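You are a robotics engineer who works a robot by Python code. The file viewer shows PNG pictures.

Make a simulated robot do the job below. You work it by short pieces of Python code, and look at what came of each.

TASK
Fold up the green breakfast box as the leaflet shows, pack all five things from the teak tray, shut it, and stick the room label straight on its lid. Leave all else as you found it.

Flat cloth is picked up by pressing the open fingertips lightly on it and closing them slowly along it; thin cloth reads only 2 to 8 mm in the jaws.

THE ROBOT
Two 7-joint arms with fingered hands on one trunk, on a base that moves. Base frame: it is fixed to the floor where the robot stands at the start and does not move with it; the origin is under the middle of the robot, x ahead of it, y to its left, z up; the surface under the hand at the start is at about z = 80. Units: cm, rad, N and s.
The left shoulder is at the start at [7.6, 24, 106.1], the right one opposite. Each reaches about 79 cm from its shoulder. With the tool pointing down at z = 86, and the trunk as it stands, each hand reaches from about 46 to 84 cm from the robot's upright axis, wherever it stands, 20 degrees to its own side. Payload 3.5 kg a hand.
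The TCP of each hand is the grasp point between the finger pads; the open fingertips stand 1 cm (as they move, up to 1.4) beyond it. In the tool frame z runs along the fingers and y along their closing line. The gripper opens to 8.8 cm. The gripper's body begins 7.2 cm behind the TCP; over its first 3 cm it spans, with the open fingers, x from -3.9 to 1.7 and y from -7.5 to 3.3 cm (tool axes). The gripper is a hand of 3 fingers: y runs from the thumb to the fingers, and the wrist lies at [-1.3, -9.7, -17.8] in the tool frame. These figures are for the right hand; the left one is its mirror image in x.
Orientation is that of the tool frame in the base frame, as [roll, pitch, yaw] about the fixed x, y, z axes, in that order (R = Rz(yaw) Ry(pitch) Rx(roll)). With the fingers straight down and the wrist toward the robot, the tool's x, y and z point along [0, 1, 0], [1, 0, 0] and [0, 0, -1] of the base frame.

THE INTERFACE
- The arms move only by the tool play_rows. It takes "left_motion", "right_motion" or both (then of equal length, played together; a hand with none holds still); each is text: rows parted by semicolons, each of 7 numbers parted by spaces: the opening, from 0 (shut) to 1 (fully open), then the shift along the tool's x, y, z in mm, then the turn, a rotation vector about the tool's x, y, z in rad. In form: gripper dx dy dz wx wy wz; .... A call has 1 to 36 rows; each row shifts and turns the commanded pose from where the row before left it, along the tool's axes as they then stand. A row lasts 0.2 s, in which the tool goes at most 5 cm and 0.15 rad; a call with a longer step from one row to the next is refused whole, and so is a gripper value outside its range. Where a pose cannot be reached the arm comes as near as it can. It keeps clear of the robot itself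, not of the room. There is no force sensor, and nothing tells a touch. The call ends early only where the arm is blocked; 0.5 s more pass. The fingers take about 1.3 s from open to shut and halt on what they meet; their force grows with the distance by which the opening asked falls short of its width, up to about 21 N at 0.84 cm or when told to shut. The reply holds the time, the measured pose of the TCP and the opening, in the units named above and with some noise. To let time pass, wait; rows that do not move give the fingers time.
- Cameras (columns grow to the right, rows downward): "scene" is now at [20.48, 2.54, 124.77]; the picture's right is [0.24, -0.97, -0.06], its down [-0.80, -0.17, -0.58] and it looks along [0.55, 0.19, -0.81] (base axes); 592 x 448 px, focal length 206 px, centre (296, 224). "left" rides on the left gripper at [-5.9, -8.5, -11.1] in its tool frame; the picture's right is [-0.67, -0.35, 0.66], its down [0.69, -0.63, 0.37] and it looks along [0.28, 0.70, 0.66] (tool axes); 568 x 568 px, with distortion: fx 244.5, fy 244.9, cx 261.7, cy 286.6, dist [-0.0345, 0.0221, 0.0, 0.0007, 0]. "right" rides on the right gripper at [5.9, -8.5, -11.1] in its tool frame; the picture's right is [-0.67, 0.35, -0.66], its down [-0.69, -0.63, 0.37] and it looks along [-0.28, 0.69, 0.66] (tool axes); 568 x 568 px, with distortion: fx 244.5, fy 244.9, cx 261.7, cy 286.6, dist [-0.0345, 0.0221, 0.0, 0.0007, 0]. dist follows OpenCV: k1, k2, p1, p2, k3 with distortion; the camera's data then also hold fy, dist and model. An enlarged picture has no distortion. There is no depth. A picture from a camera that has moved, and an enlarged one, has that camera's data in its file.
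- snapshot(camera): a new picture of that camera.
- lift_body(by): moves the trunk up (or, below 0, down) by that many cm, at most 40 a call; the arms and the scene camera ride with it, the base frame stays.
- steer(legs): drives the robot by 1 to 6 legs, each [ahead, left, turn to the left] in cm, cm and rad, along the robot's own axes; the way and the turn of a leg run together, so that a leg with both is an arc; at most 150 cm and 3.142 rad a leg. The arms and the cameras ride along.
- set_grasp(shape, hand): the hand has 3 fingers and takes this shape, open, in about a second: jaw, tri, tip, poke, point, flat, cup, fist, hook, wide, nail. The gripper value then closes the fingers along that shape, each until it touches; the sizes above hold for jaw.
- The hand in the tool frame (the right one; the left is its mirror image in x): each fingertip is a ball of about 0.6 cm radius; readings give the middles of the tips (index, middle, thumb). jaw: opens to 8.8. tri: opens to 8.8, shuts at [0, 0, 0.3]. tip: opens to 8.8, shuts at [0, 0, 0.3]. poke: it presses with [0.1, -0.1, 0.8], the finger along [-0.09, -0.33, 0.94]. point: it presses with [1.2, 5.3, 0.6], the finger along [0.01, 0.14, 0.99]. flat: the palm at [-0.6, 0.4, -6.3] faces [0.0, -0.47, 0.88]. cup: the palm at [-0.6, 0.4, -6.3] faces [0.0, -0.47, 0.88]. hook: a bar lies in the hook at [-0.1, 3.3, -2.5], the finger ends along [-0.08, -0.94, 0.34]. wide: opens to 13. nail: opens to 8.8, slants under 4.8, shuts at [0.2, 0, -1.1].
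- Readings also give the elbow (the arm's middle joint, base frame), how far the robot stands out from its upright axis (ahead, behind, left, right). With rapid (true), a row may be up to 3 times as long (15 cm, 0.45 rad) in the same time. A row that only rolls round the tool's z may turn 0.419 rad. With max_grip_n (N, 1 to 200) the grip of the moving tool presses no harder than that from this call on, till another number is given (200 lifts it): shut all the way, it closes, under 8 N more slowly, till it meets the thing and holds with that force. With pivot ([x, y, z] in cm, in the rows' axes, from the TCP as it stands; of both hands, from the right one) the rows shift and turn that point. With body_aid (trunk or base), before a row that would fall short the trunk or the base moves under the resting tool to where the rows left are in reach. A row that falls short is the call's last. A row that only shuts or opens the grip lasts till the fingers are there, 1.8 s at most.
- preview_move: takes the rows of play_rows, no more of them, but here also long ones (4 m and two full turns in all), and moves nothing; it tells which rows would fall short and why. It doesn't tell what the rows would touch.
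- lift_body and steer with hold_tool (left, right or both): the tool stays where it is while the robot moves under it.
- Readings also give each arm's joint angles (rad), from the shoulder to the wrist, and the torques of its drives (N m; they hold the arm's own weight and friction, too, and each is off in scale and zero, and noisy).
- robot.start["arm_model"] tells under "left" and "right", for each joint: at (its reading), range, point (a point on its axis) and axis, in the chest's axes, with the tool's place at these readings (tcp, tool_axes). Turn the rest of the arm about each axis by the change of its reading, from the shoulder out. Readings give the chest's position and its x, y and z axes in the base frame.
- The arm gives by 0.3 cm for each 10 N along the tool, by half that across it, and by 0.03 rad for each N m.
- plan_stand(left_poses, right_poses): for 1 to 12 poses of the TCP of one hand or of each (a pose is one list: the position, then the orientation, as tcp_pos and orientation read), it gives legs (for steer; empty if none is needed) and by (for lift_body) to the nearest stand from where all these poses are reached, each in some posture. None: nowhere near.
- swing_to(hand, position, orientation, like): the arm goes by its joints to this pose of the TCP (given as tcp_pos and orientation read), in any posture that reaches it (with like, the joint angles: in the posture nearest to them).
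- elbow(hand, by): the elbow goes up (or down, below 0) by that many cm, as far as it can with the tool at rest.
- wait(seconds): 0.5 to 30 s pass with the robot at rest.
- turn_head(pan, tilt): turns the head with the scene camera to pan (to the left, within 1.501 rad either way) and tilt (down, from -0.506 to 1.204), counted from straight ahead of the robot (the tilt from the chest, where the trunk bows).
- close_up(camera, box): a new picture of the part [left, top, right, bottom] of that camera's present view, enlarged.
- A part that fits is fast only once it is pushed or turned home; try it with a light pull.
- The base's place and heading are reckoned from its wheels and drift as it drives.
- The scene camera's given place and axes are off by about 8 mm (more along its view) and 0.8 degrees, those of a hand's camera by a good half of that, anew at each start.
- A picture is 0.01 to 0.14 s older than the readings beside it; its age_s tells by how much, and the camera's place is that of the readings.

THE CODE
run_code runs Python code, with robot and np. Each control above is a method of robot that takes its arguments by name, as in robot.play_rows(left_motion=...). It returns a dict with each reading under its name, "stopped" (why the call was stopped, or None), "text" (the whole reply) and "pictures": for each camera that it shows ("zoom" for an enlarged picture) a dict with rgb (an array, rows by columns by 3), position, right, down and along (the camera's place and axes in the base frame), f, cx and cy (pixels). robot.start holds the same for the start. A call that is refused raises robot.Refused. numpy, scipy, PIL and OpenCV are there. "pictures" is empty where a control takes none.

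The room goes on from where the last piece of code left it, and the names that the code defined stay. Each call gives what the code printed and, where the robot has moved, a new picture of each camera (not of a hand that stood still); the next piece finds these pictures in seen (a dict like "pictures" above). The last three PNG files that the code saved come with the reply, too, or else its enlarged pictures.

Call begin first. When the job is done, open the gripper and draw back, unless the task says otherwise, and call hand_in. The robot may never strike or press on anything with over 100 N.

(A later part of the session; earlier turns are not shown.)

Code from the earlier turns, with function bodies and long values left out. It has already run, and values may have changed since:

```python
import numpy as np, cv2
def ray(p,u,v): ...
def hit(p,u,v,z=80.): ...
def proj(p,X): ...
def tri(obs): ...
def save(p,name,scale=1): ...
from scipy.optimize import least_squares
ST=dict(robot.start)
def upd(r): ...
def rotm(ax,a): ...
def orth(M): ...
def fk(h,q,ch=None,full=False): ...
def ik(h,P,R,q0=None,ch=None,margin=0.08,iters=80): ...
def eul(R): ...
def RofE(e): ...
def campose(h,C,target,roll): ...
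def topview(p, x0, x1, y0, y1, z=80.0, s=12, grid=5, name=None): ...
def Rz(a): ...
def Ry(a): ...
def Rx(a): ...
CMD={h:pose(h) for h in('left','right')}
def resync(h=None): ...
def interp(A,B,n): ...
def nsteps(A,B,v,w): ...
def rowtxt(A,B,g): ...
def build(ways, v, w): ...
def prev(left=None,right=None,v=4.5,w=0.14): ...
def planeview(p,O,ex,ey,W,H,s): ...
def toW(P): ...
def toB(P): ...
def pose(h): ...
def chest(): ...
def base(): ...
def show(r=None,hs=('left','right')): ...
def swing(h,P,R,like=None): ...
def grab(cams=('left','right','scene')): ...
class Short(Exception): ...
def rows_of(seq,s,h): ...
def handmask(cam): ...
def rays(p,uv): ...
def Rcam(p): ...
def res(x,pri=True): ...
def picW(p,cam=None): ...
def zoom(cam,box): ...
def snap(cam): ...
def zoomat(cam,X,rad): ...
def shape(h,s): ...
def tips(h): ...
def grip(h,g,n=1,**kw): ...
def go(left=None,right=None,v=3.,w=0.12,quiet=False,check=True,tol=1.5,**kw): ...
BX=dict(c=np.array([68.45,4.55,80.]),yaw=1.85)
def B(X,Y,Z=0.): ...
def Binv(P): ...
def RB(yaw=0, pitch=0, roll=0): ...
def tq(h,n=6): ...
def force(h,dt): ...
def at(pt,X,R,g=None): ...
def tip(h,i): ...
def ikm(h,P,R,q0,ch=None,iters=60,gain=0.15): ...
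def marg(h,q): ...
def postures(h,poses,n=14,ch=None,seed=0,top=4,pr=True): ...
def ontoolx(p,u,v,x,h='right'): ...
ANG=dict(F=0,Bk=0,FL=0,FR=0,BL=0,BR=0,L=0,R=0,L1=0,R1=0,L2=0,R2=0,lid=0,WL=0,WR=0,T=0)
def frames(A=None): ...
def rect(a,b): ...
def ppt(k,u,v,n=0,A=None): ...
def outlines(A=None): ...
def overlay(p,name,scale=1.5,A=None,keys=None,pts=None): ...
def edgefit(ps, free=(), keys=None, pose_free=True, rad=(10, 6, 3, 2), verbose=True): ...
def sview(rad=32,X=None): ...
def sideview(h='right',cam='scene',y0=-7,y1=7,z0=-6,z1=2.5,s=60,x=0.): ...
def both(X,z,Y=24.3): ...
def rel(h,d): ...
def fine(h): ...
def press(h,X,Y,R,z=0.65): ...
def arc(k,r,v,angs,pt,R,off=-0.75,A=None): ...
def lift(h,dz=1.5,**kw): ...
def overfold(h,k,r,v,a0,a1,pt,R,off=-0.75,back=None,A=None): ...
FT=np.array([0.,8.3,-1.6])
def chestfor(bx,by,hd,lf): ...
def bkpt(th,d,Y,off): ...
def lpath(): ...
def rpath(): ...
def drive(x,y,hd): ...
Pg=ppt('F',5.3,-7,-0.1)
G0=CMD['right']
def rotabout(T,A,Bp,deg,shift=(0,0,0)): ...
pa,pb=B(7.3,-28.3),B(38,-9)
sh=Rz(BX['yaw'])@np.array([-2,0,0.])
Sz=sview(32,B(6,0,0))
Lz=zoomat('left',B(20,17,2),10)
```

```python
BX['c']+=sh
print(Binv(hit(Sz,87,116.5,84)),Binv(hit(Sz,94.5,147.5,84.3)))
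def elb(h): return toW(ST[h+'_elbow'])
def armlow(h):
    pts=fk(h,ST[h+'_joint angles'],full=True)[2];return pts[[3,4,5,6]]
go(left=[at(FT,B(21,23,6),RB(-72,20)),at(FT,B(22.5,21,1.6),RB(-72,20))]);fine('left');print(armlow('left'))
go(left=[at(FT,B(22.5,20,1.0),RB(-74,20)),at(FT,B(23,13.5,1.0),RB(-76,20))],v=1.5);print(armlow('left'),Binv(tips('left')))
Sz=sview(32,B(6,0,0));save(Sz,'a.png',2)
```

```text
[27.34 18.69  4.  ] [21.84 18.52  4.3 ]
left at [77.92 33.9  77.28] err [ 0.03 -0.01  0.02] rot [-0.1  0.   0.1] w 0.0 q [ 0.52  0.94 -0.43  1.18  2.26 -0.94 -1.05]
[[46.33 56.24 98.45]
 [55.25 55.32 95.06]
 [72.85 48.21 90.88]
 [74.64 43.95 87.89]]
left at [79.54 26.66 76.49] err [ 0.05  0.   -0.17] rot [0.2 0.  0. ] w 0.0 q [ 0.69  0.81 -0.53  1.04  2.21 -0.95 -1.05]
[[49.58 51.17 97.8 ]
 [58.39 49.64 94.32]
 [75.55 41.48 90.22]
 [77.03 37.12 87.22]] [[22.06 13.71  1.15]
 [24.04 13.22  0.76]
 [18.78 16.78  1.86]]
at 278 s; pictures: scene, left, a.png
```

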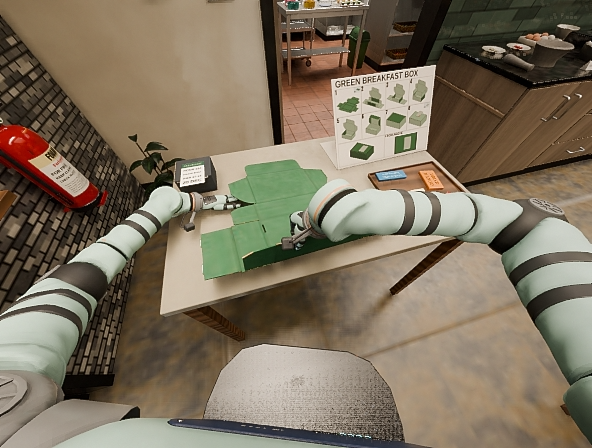

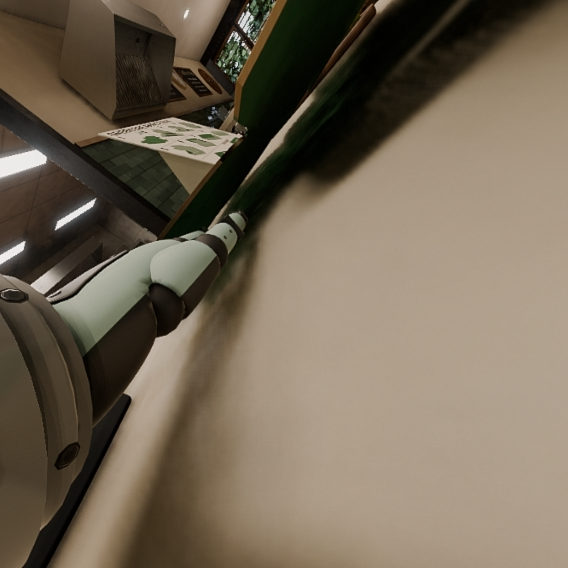

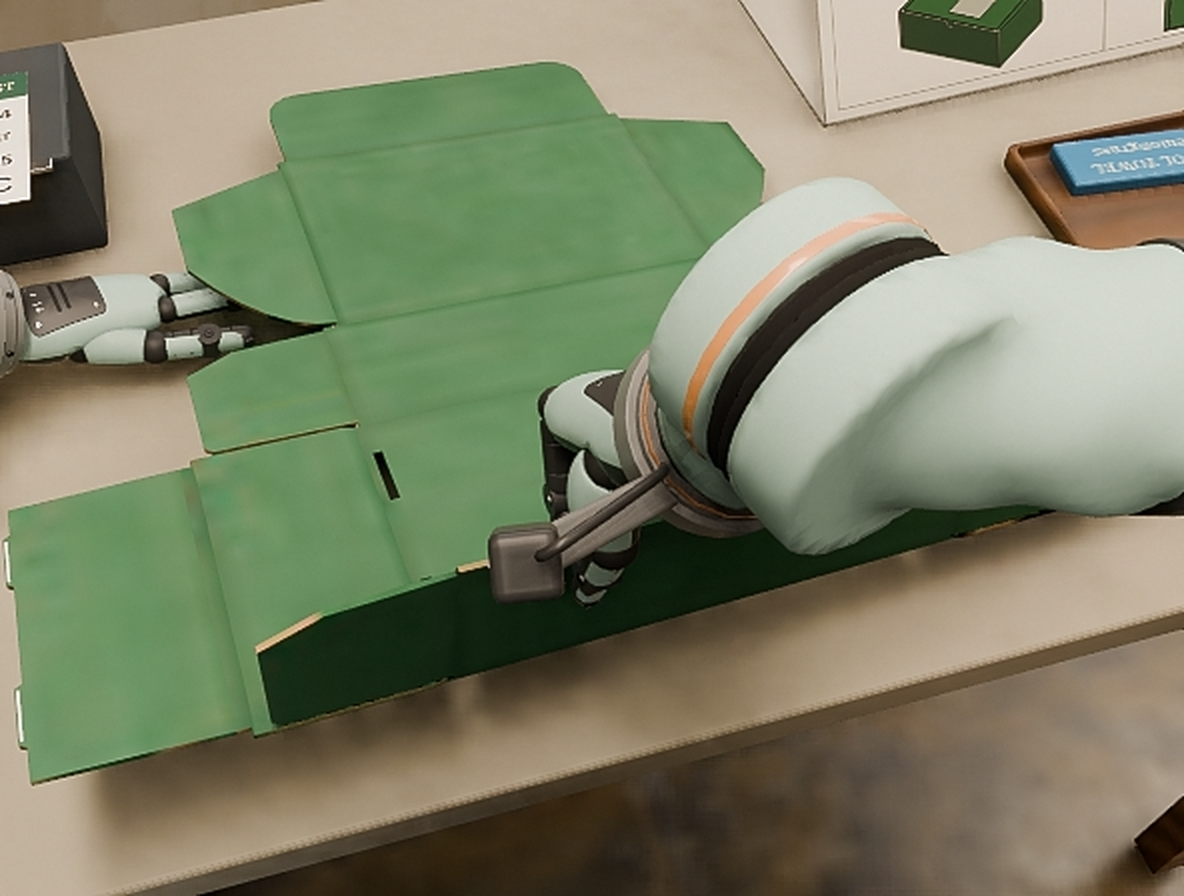

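```python
go(right=[rotabout(G0,pa,pb,a,sh) for a in(7,3,0.3)],v=1.2)
grip('right',0.5,2,max_grip_n=200);lift('right',7)
grip('right',1,3)
Sz=sview(32,B(6,0,0));save(Sz,'b.png',2)
def press(h,X,Y,R,z=0.5,zh=12):
    go(**{h:[(B(X,Y,zh),R),(B(X,Y,2.6),R)]},quiet=True);fine(h)
    go(**{h:[(B(X,Y,z),R)]},v=0.8)
press('right',0.2,1,RB(25,2));print(Binv(tips('right')))
Sz=sview(32,B(6,0,0));Rp=snap('right')
FIX=['floor','F','FL','FR','L','L1','L2','R','R1','R2','s0','s1','s2','s3']
edgefit([Sz,Rp],keys=FIX,rad=(12,8,5,3,2));overlay(Sz,'a.png',2)
```

```text
right at [51.49 10.57 85.32] err [ 0.04 -0.16 -0.31] rot [-0.1 -0.  -0.2] w 0.0 q [ 1.26  0.47 -1.35  2.08  1.15 -1.83  2.02]
right at [60.3   5.56 81.01] err [0.13 0.14 0.51] rot [0.  0.  0.3] w 8.15 q [ 1.06  0.57 -1.16  1.74  1.01 -1.12  0.88]
[[ 4.64  3.76  0.9 ]
 [ 5.37  2.5   0.89]
 [-4.21 -1.13  0.72]]
fit c [60.03  4.17 80.  ] yaw 6.14 {} n [284, 54] med 0.85
at 294 s; pictures: scene, right, b.png, a.png
```

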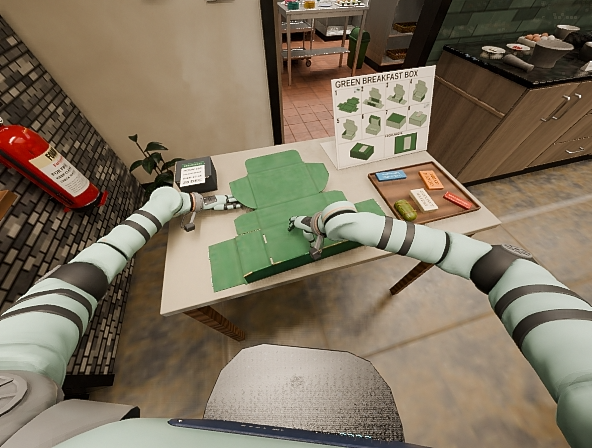

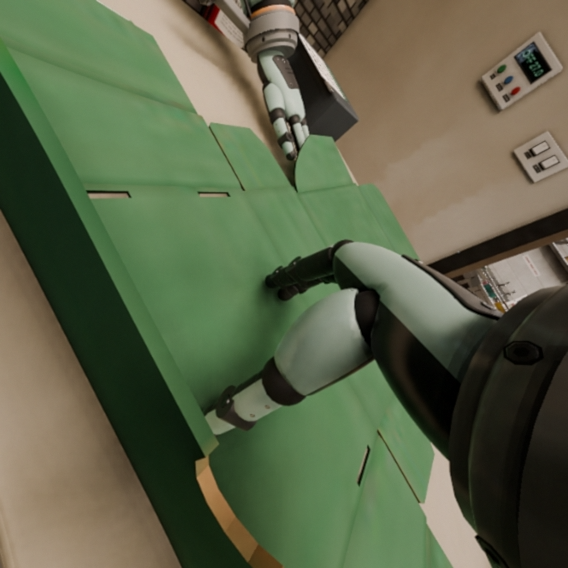

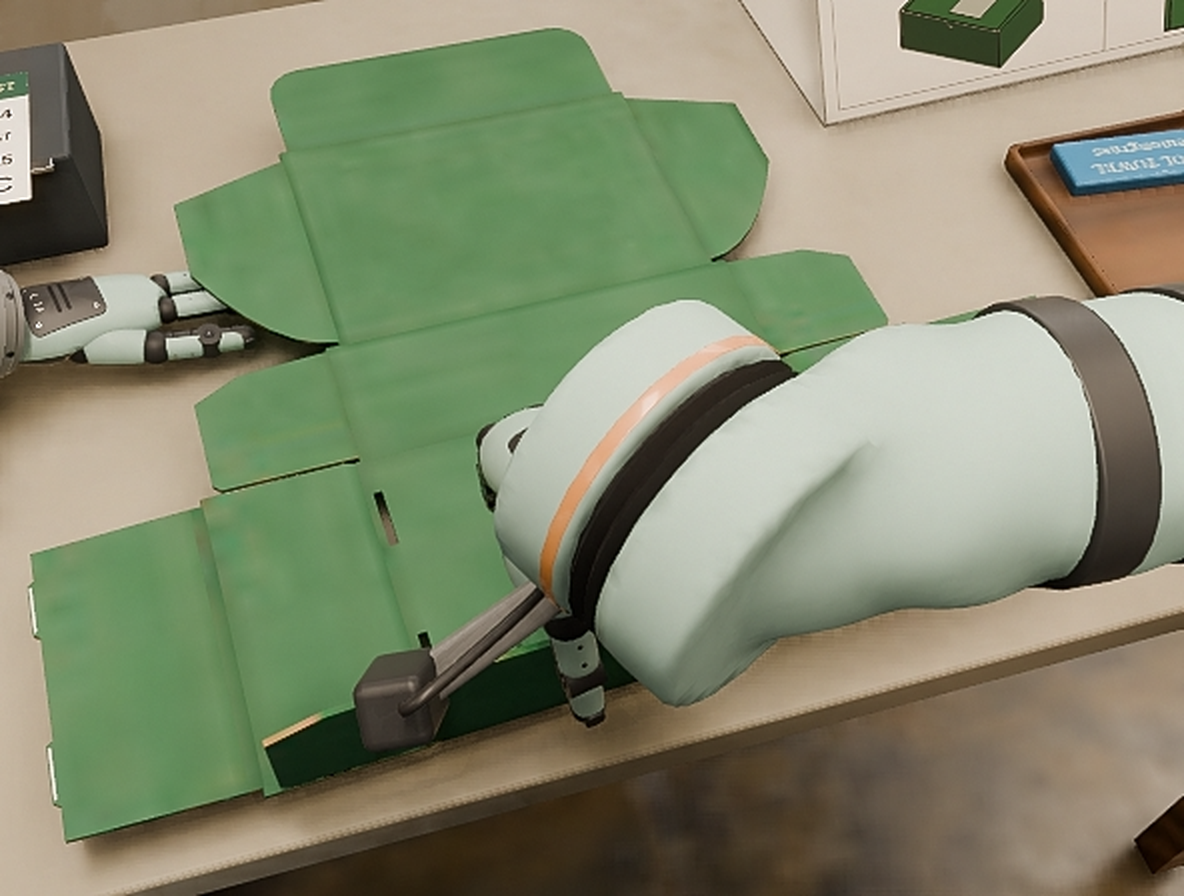

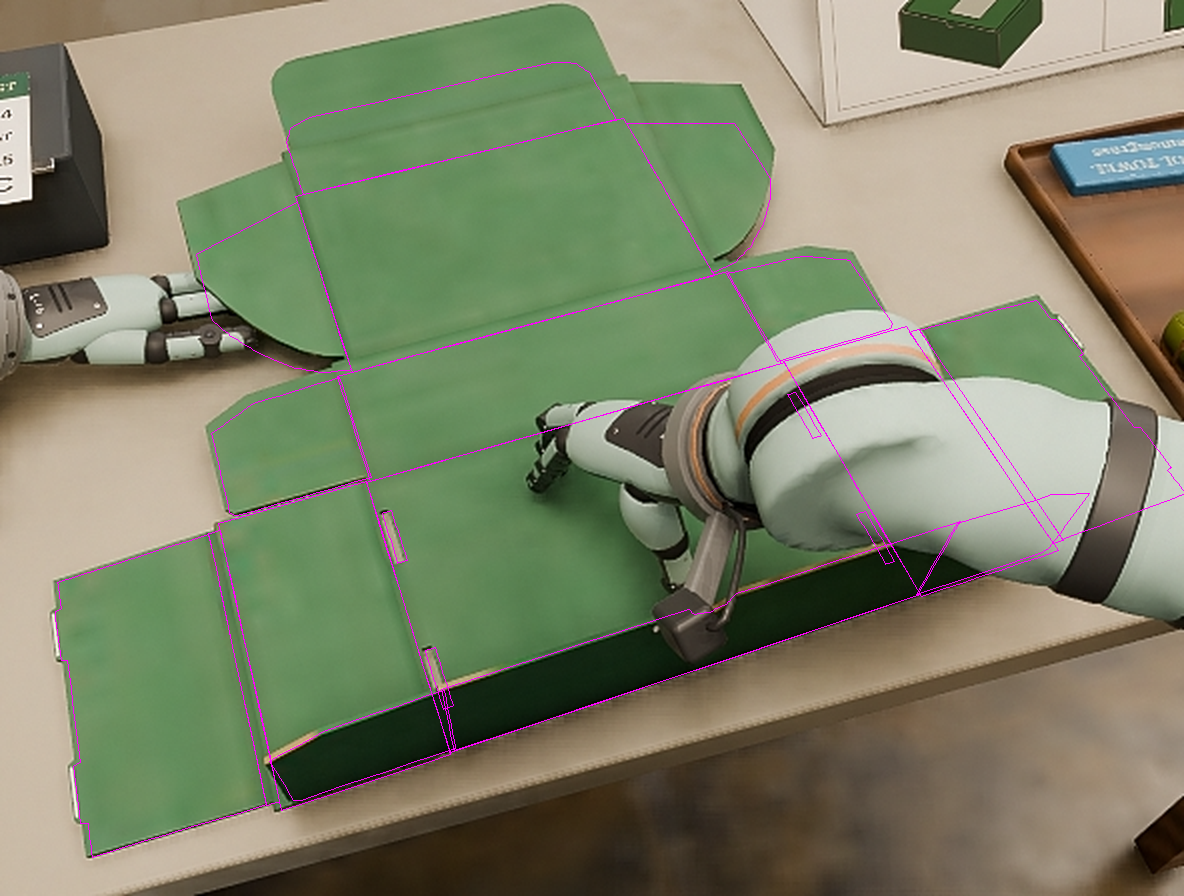

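```python
def pol(rho,phi,Y): return B(7.95+rho*np.cos(np.radians(phi)),Y,0.15+rho*np.sin(np.radians(phi)))
go(left=[at(FT,pol(15,12,13.3),RB(-78,20)),at(FT,pol(15,24,13),RB(-84,20)),at(FT,pol(15,36,12.5),RB(-90,20))],v=1.5);print(armlow('left'))
Sz=sview(32,B(6,0,6));save(Sz,'b.png',1.5)
go(left=[at(FT,pol(14.7,48,12),RB(-90,20)),at(FT,pol(14.5,60,11.5),RB(-90,20))],v=1.5);print(armlow('left'))
Sz=sview(32,B(6,0,6));ANG['Bk']=55;ANG['lid']=10;overlay(Sz,'a.png',2)
```

```text
left at [78.1  26.09 84.52] err [ 0.22  0.13 -0.1 ] rot [ 0.4  0.1 -0.2] w 0.0 q [ 0.78  0.93 -0.56  1.16  2.36 -1.2  -0.95]
[[ 51.27  52.71 101.82]
 [ 60.42  50.62  99.82]
 [ 77.4   41.28  98.35]
 [ 77.89  36.71  95.33]]
left at [73.13 24.34 88.21] err [-0.   -0.1  -0.16] rot [-0.   0.2  0.1] w 8.07 q [ 0.69  1.07 -0.56  1.52  2.27 -1.04 -0.76]
[[ 49.22  56.68 103.32]
 [ 57.81  52.59 102.12]
 [ 72.33  39.67 101.89]
 [ 72.83  35.09  98.89]]
at 299 s; pictures: scene, left, b.png, a.png
```

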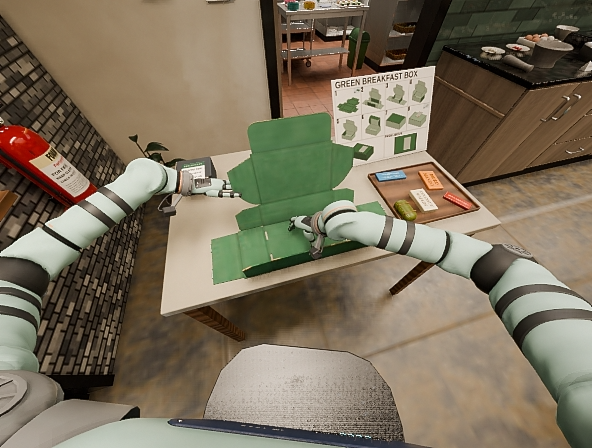

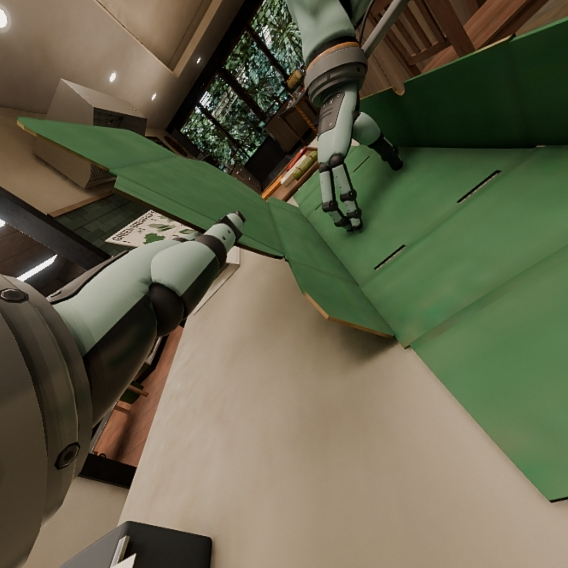

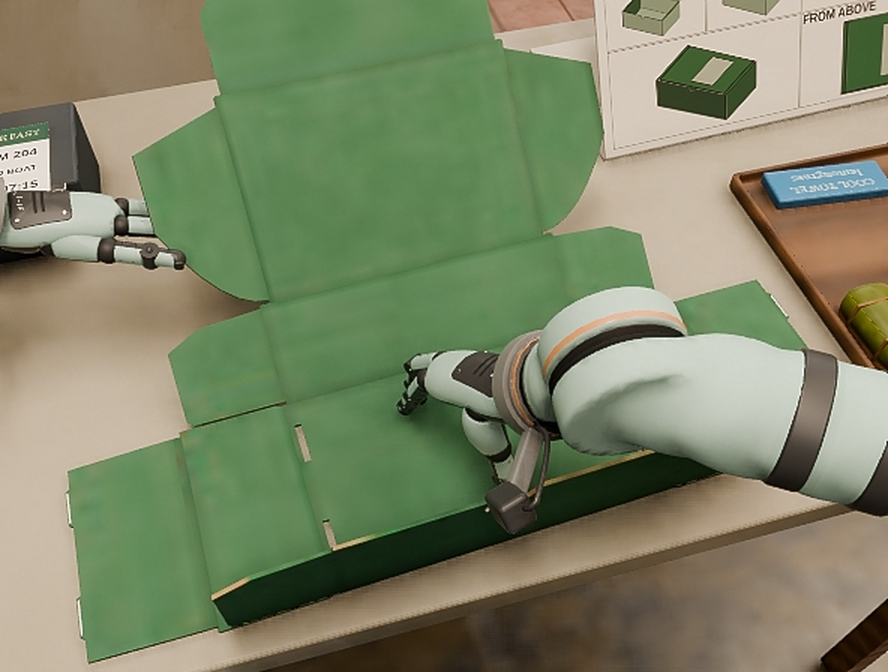

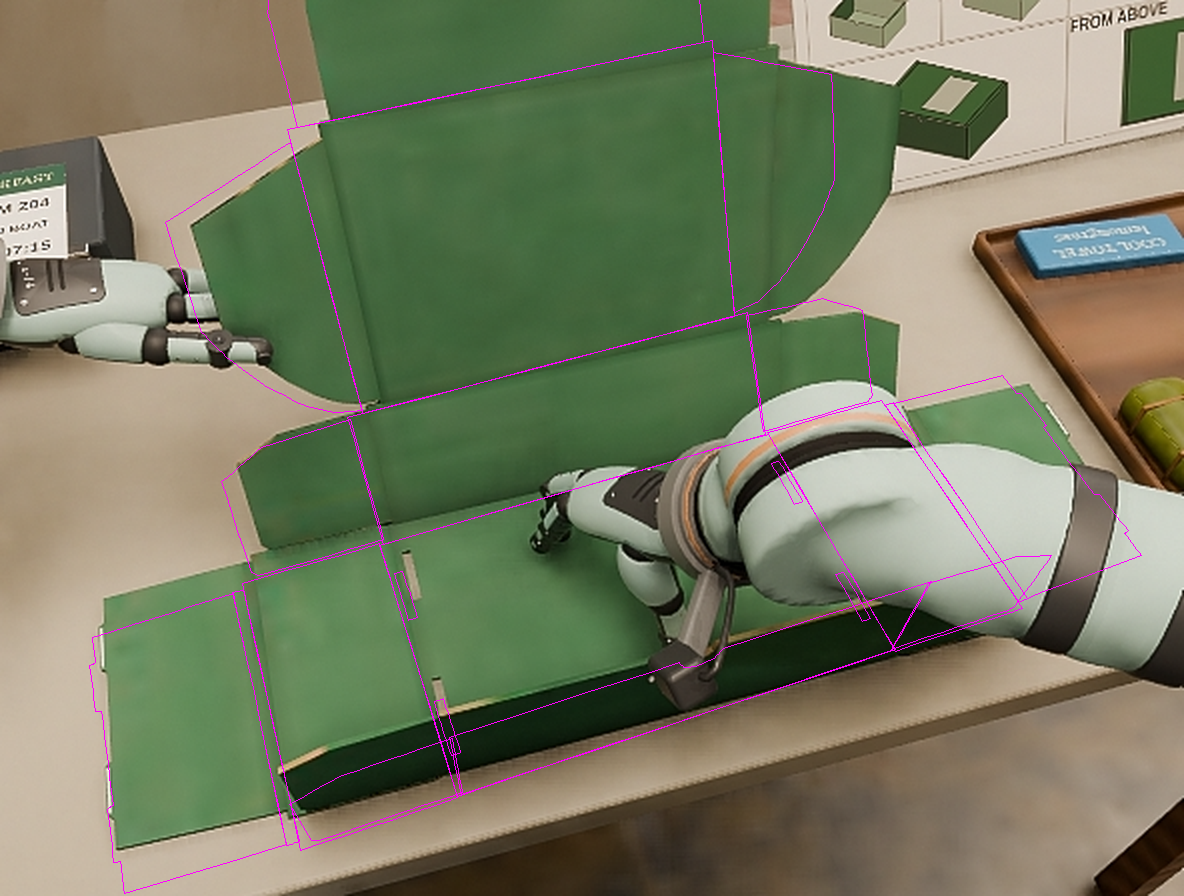

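```python
def rigid(p,pairs,scale=2,free=()):
    # pairs: (panel,u,v,pixel u,pixel v)
    def setx(x):
        BX['c'][:2]=x[:2];BX['yaw']=x[2]
        for k,a in zip(free,x[3:]): ANG[k]=a
    def f(x):
        setx(x);return np.concatenate([(proj(p,ppt(k,a,b))[0]+.5)*scale-[u,v] for k,a,b,u,v in pairs]+[(x[3:]-x0[3:])*0.02])
    x0=np.r_[BX['c'][:2],BX['yaw'],[ANG[k] for k in free]]
    s=least_squares(f,x0);setx(s.x);print('rigid',s.x,'res',np.abs(s.fun).max().round(1))
rigid(Sz,[('L2',7.65,7.3,117,849),('L2',7.65,-7.3,104,599),('R2',7.65,7.3,1030,384)])
Lp=snap('left')
edgefit([Sz,Lp],free=('Bk','lid','WL'),rad=(14,10,6,3,2));overlay(Sz,'a.png',2);overlay(Lp,'b.png',1.5)
print(Binv(tips('left')),Binv(tips('right')))
```

```text
rigid [60.52  3.81  2.42] res 4.1
fit c [60.41  3.87 80.  ] yaw 2.43 {'Bk': np.float64(67.6), 'lid': np.float64(-13.0), 'WL': np.float64(-3.3)} n [403, 257] med 0.62
[[13.17 12.94 13.1 ]
 [15.   12.28 12.45]
 [10.64 16.37 13.65]] [[ 4.08  4.3   1.02]
 [ 4.67  2.94  0.92]
 [-4.27 -0.78  0.85]]
at 301 s; pictures: a.png, b.png
```

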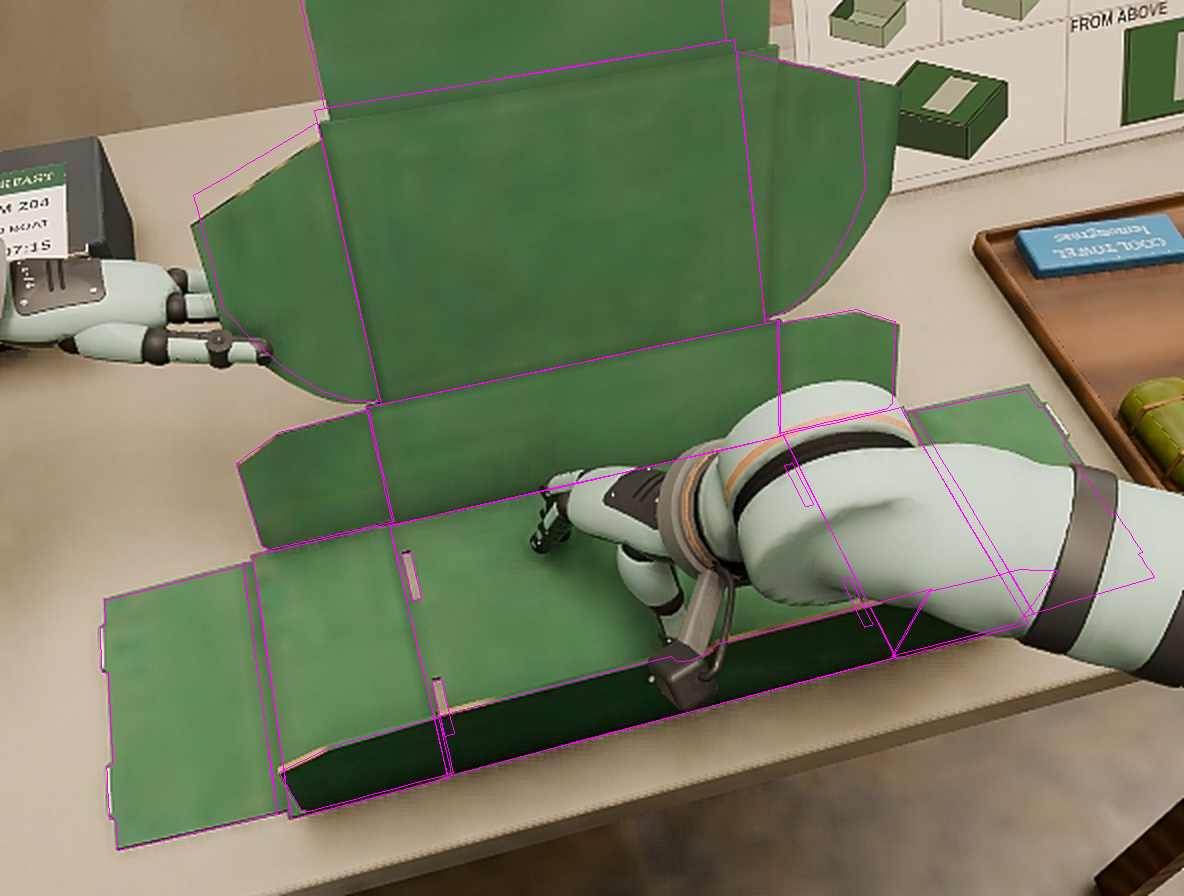

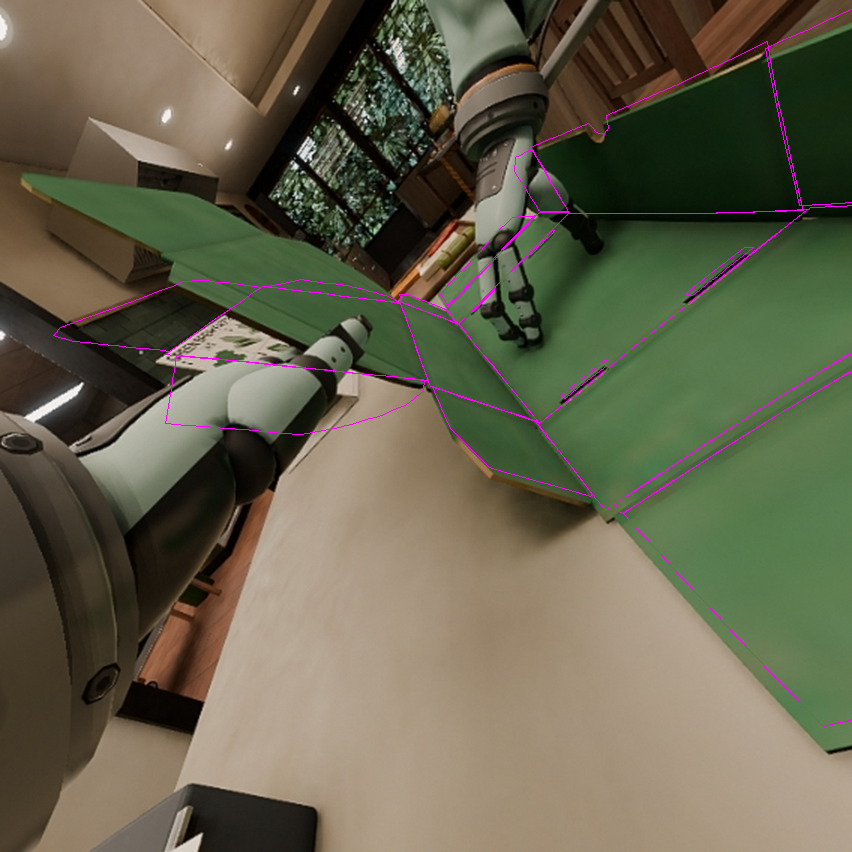

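```python
ANG.update(lid=3,WL=3)
go(left=[at(FT,pol(14.3,68,11.8),RB(-90,20)),at(FT,pol(14,78,11.8),RB(-90,20))],v=1.5)
ANG['Bk']=85;Sz=sview(32,B(6,0,8));edgefit([Sz,snap('left')],free=('Bk','lid','WL'),rad=(10,6,3,2))
go(left=[at(FT,pol(14.3,a,12),RB(-90,20)) for a in(66,54,42,32)],v=2)
ANG['Bk']=45;ANG['lid']=0;Sz=sview(32,B(6,0,8));Lp=snap('left');overlay(Sz,'a.png',2);overlay(Lp,'b.png',1.5)
```

```text
left at [70.54 23.44 89.3 ] err [ 0.08  0.07 -0.2 ] rot [ 0.1 -0.1  0. ] w 0.01 q [ 0.68  1.09 -0.56  1.61  2.27 -1.05 -0.73]
fit c [60.4   3.92 80.  ] yaw 2.40 {'Bk': np.float64(82.8), 'lid': np.float64(5.0), 'WL': np.float64(1.0)} n [482, 336] med 0.64
left at [79.38 23.87 83.54] err [-0.27 -0.13  0.15] rot [-0.6  0.8 -0.2] w 8.07 q [ 0.89  0.81 -0.56  0.92  2.4  -1.35 -1.02]
at 309 s; pictures: scene, left, a.png, b.png
```

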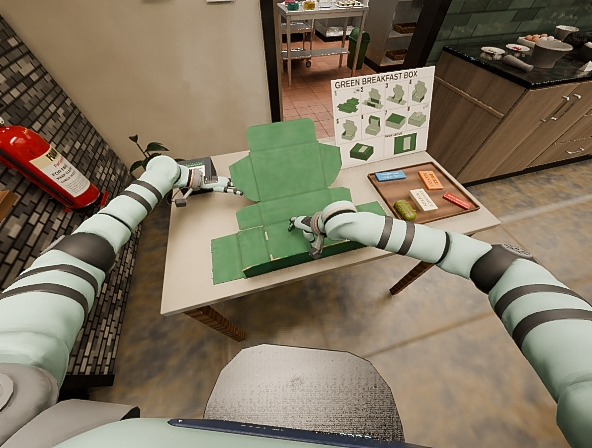

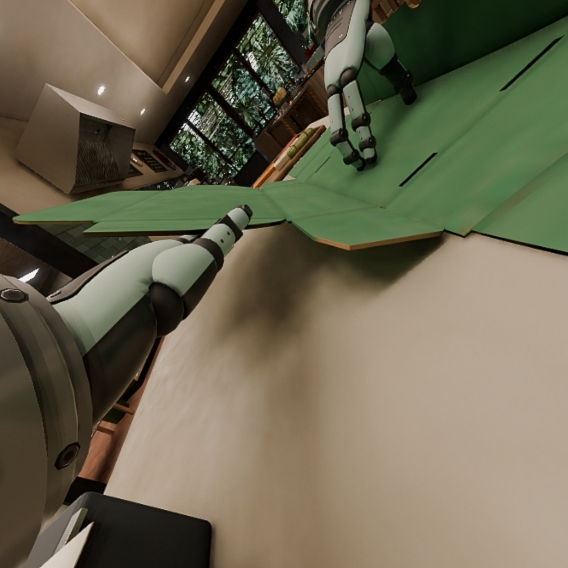

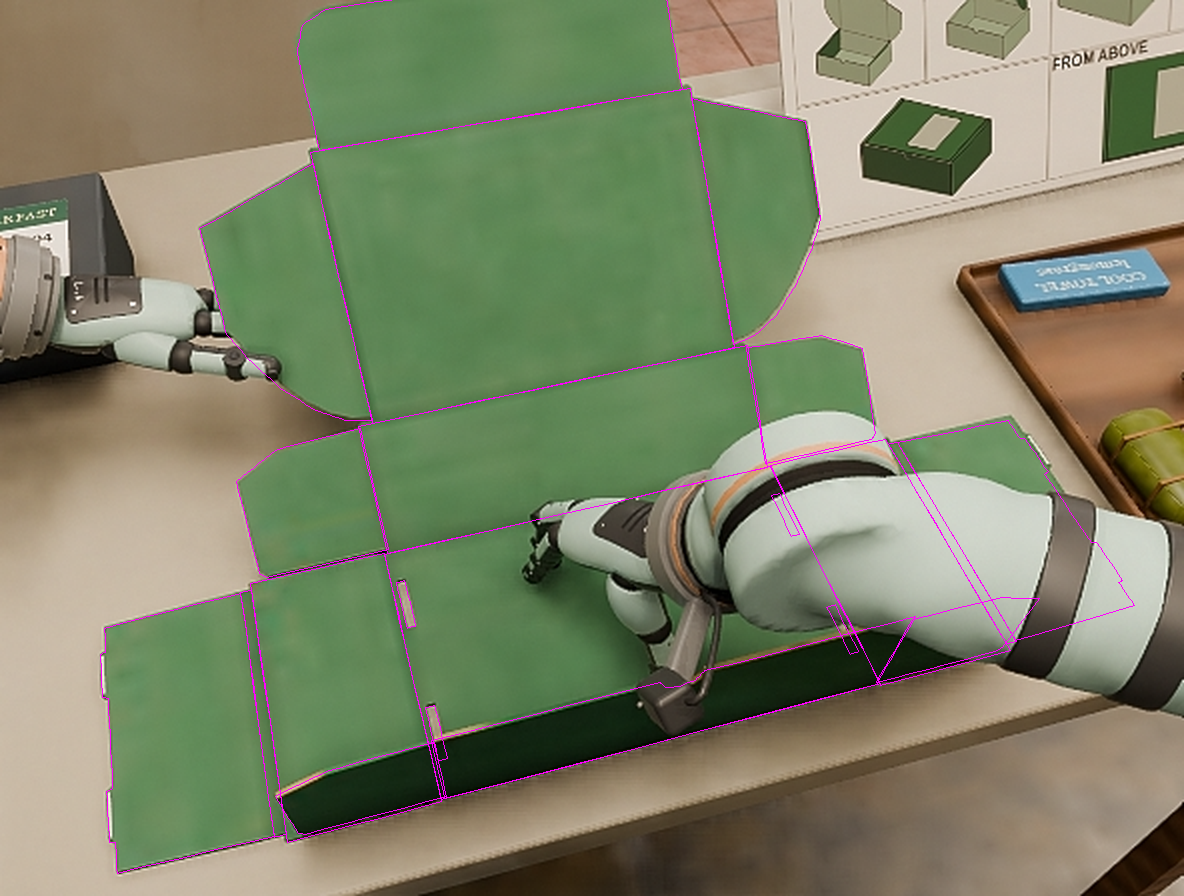

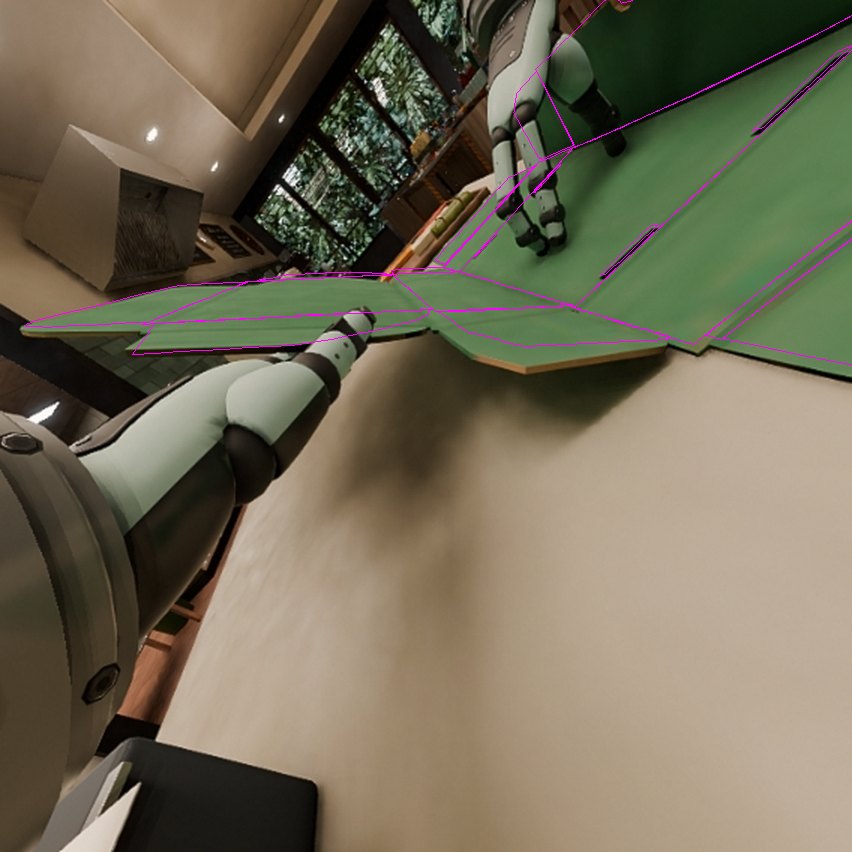

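```python
lift('right',11)
Rh=RB(0,2,18)
press('right',0,-24,Rh,z=0.55,zh=13);print(Binv(tips('right')),armlow('right'))
Sz=sview(34,B(6,0,8));edgefit([Sz],free=('Bk','lid'),rad=(10,6,3,2));overlay(Sz,'a.png',2)
```

```text
right at [ 61.34 -20.17  81.35] err [-0.06 -0.11  0.8 ] rot [ 0.  -0.8  0.2] w 8.76 q [ 0.83  0.98 -0.85  1.5   1.53 -0.79  0.45]
[[  4.93 -23.48   1.49]
 [  5.11 -24.77   1.07]
 [ -5.05 -24.09   1.01]] [[ 23.14 -32.36 102.76]
 [ 32.42 -32.53 100.32]
 [ 50.95 -27.37  97.48]
 [ 54.41 -25.87  93.49]]
fit c [62.28  2.33 80.  ] yaw 4.67 {'Bk': np.float64(48.0), 'lid': np.float64(0.3)} n [553] med 0.60
at 319 s; pictures: scene, right, left, a.png
```

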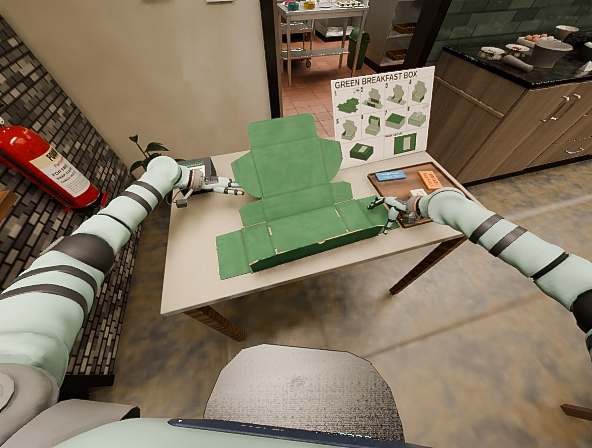

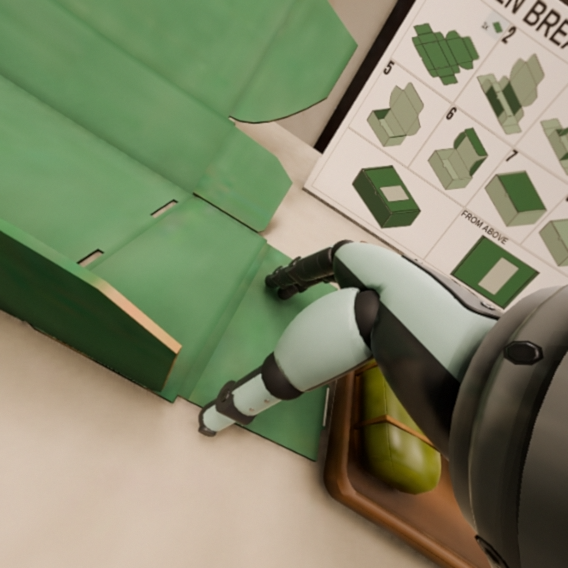

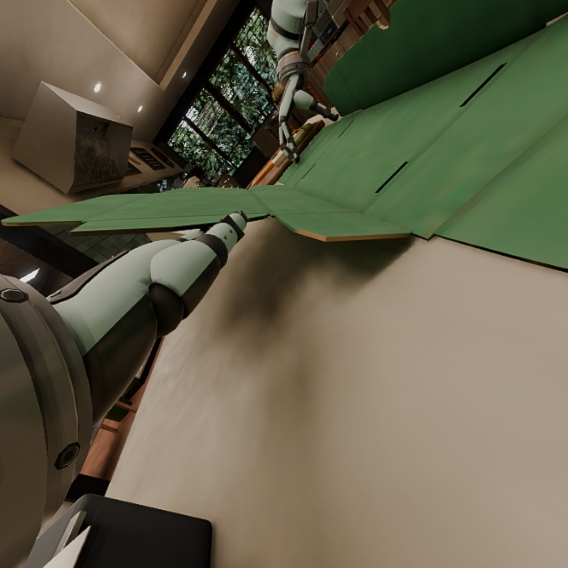

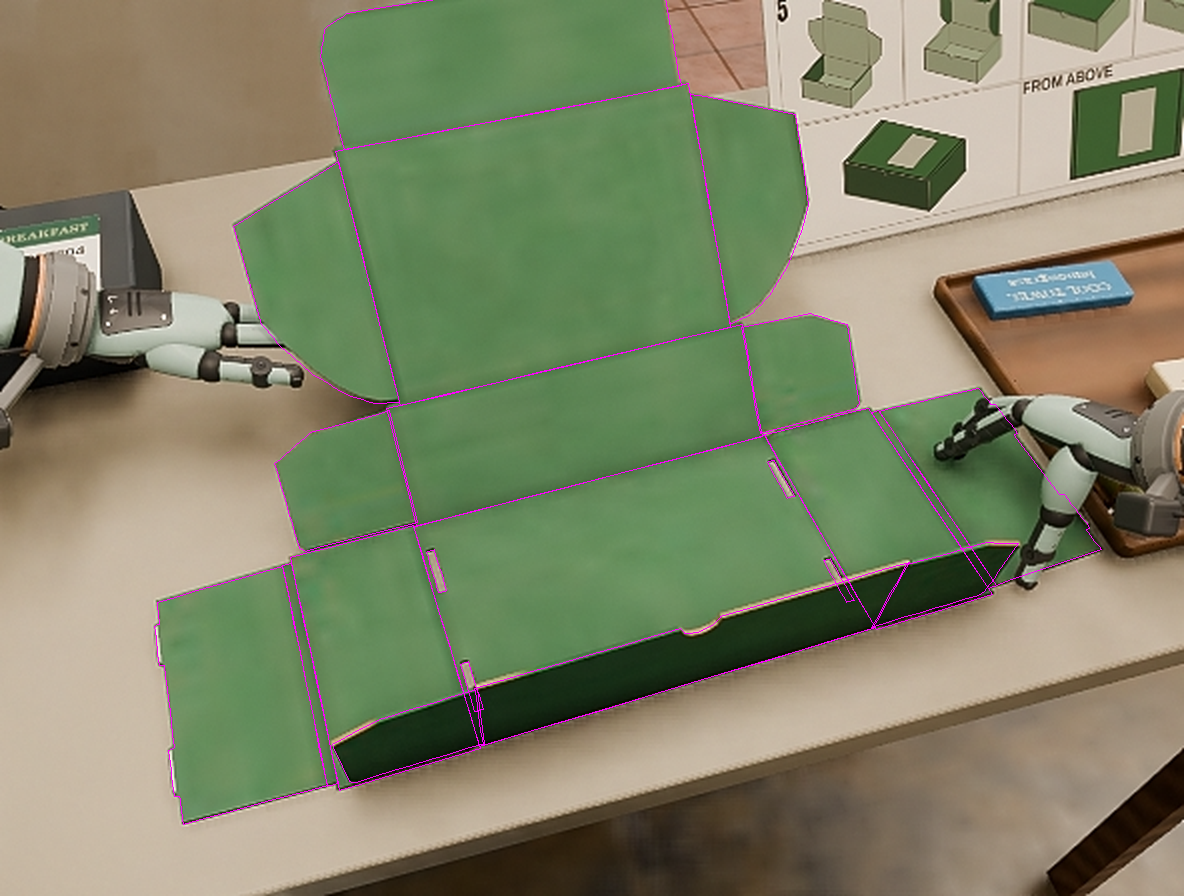

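```python
lift('right',2)
go(right=[(B(0,-24,2.6),RB(0,2,18))],quiet=True);fine('right');go(right=[(B(0,-24,0.6),RB(0,2,18))],v=.8);print(Binv(tips('right')))
Sz=sview(34,B(6,0,8));edgefit([Sz],free=('Bk','lid'),rad=(10,6,3,2));overlay(Sz,'b.png',1.5)
print(Binv(tips('left')),ST['left_fingertips'])
go(left=[at(FT,pol(14,32,13),RB(-90,20)),at(FT,pol(14,36,11.8),RB(-90,20))],v=1.5)
go(left=[at(FT,pol(14,a,11.8),RB(-90,p)) for a,p in((48,20),(60,20),(72,20),(84,18),(96,15))],v=1.5);print(armlow('left'))
ANG['Bk']=100;ANG['lid']=6;Sz=sview(34,B(4,0,10));overlay(Sz,'a.png',2)
```

```text
right at [ 64.32 -21.89  81.17] err [ 0.08 -0.3   0.57] rot [-0.3 -0.8 -0.2] w 8.78 q [ 0.89  0.9  -0.83  1.3   1.68 -0.84  0.24]
[[  5.06 -23.71   1.31]
 [  5.2  -24.99   0.89]
 [ -4.92 -24.26   0.82]]
fit c [62.24  2.36 80.  ] yaw 4.67 {'Bk': np.float64(47.8), 'lid': np.float64(0.7)} n [572] med 0.53
[[17.52 13.19  8.09]
 [19.32 12.33  7.94]
 [15.19 17.21  8.69]] [[-0.92, 8.15, -2.05], [0.91, 8.83, -1.64], [-3.42, 4.67, -3.95]]
left at [79.79 22.7  83.88] err [-0.11 -0.22 -0.16] rot [-0.1 -0.  -0.3] w 0.0 q [ 0.89  0.81 -0.57  0.97  2.33 -1.27 -0.99]
left at [67.01 22.34 90.2 ] err [-0.12  0.12 -0.18] rot [-0.  -0.1  0.4] w 8.04 q [ 0.71  1.2  -0.66  1.83  2.08 -0.92 -0.48]
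[[ 48.88  58.6  106.32]
 [ 56.2   52.48 105.35]
 [ 66.85  36.23 105.06]
 [ 67.24  31.9  101.69]]
at 327 s; pictures: scene, right, left, b.png, a.png
```

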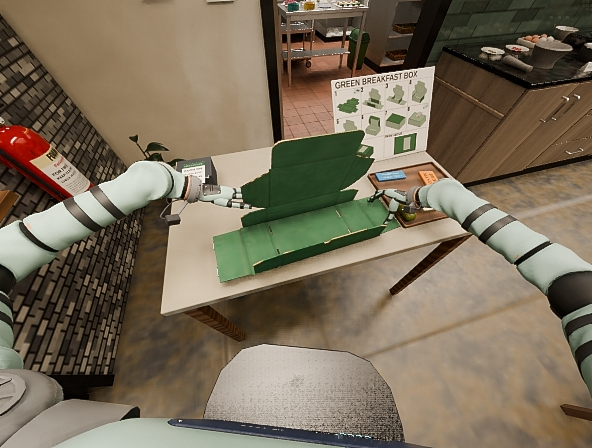

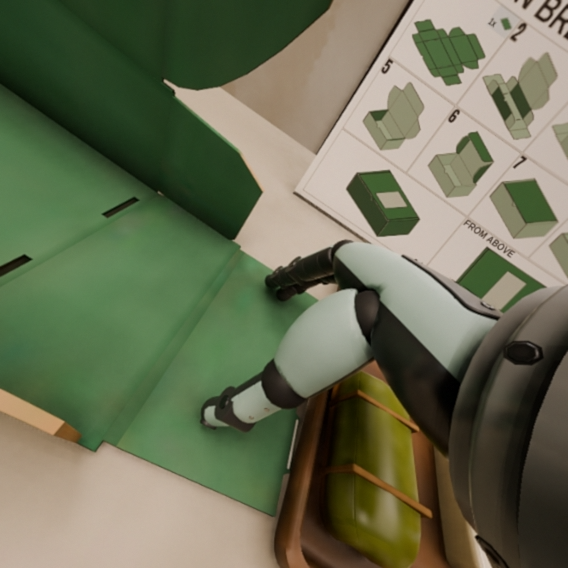

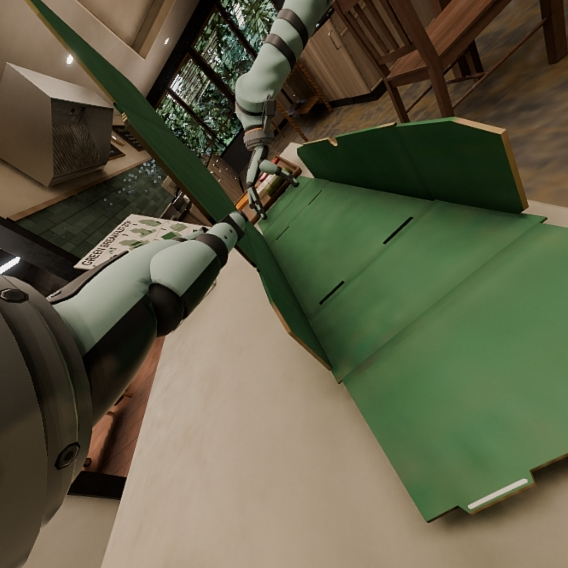

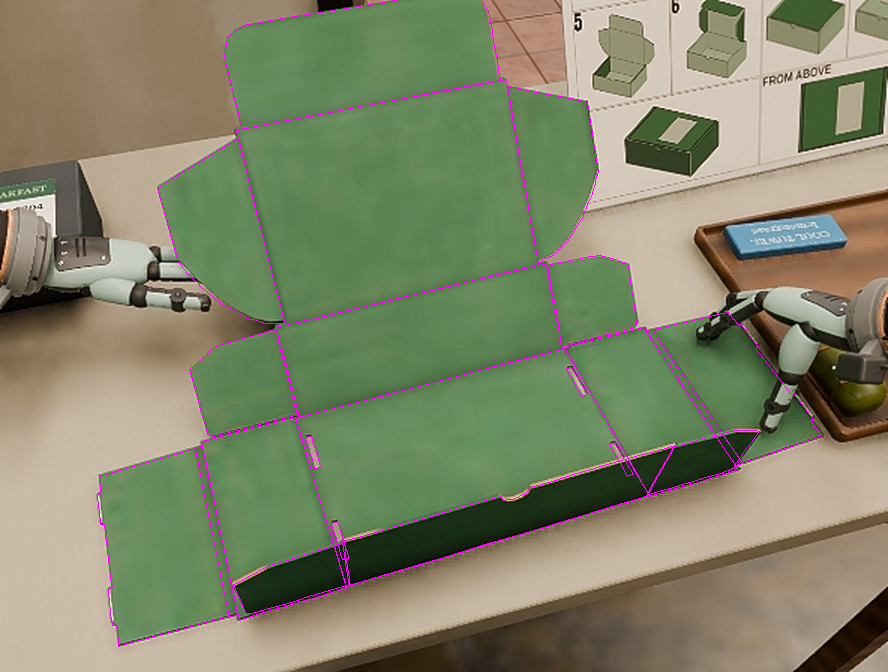

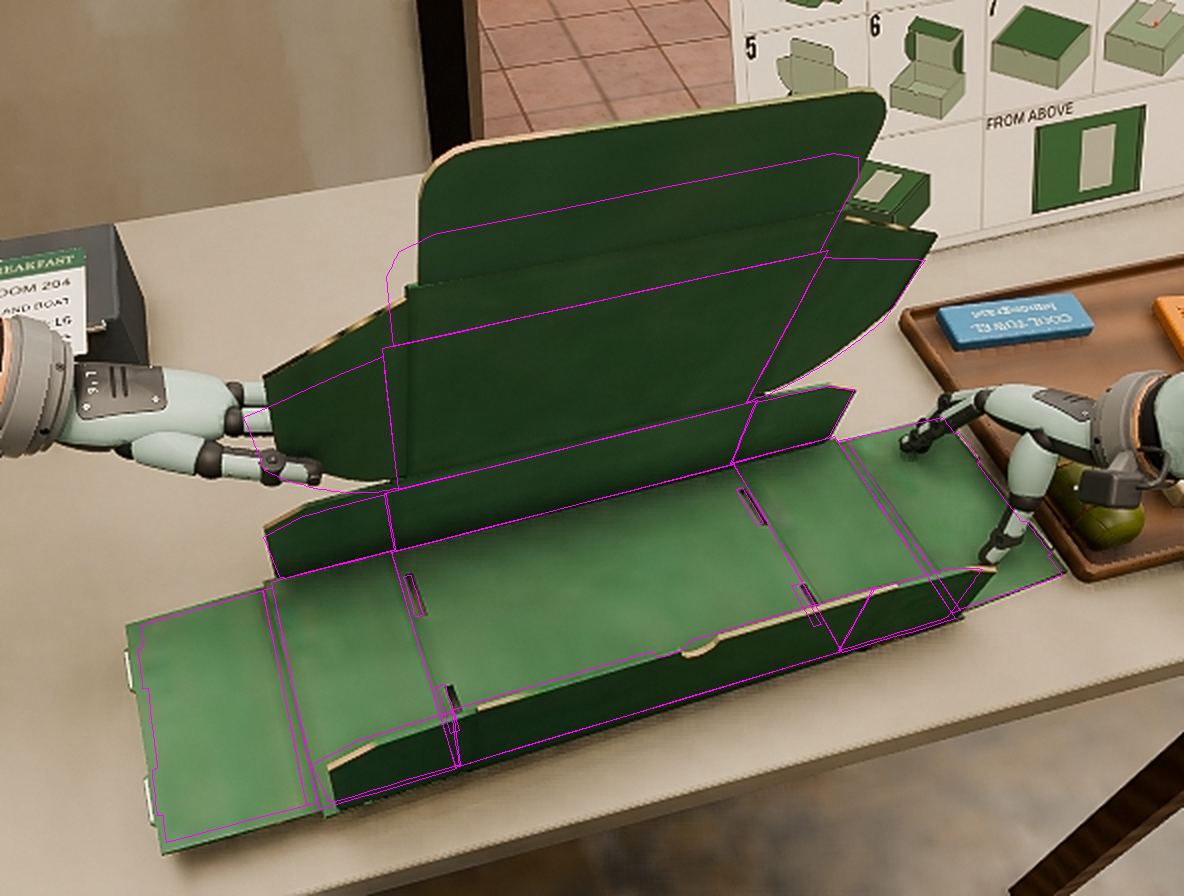

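```python
ANG['lid']=1;Lp=snap('left');edgefit([Sz,Lp],free=('Bk','lid','WL'),rad=(10,6,3,2))
go(left=[at(FT,pol(13.8,a,11.8),RB(-90,p)) for a,p in((106,12),(116,8))],v=1.5);print(armlow('left'))
ANG['Bk']+=20;Sz=sview(34,B(2,0,8));Lp=snap('left');edgefit([Sz,Lp],free=('Bk','lid','WL'),rad=(16,10,6,3,2));overlay(Sz,'a.png',2);overlay(Lp,'b.png',1.5)
```

```text
fit c [61.85  1.94 80.  ] yaw 5.17 {'Bk': np.float64(97.0), 'lid': np.float64(3.8), 'WL': np.float64(-10.6)} n [454, 394] med 0.71
left at [61.99 21.93 89.54] err [ 0.04  0.1  -0.27] rot [-0.5  0.   0. ] w 0.0 q [ 0.74  1.27 -0.75  2.04  1.84 -0.89 -0.19]
[[ 48.58  59.46 108.22]
 [ 54.56  52.06 107.01]
 [ 61.8   34.05 106.01]
 [ 62.17  30.14 102.15]]
fit c [61.94  1.84 80.  ] yaw 4.63 {'Bk': np.float64(113.5), 'lid': np.float64(15.3), 'WL': np.float64(-2.9)} n [704, 252] med 0.62
at 333 s; pictures: scene, left, a.png, b.png
```

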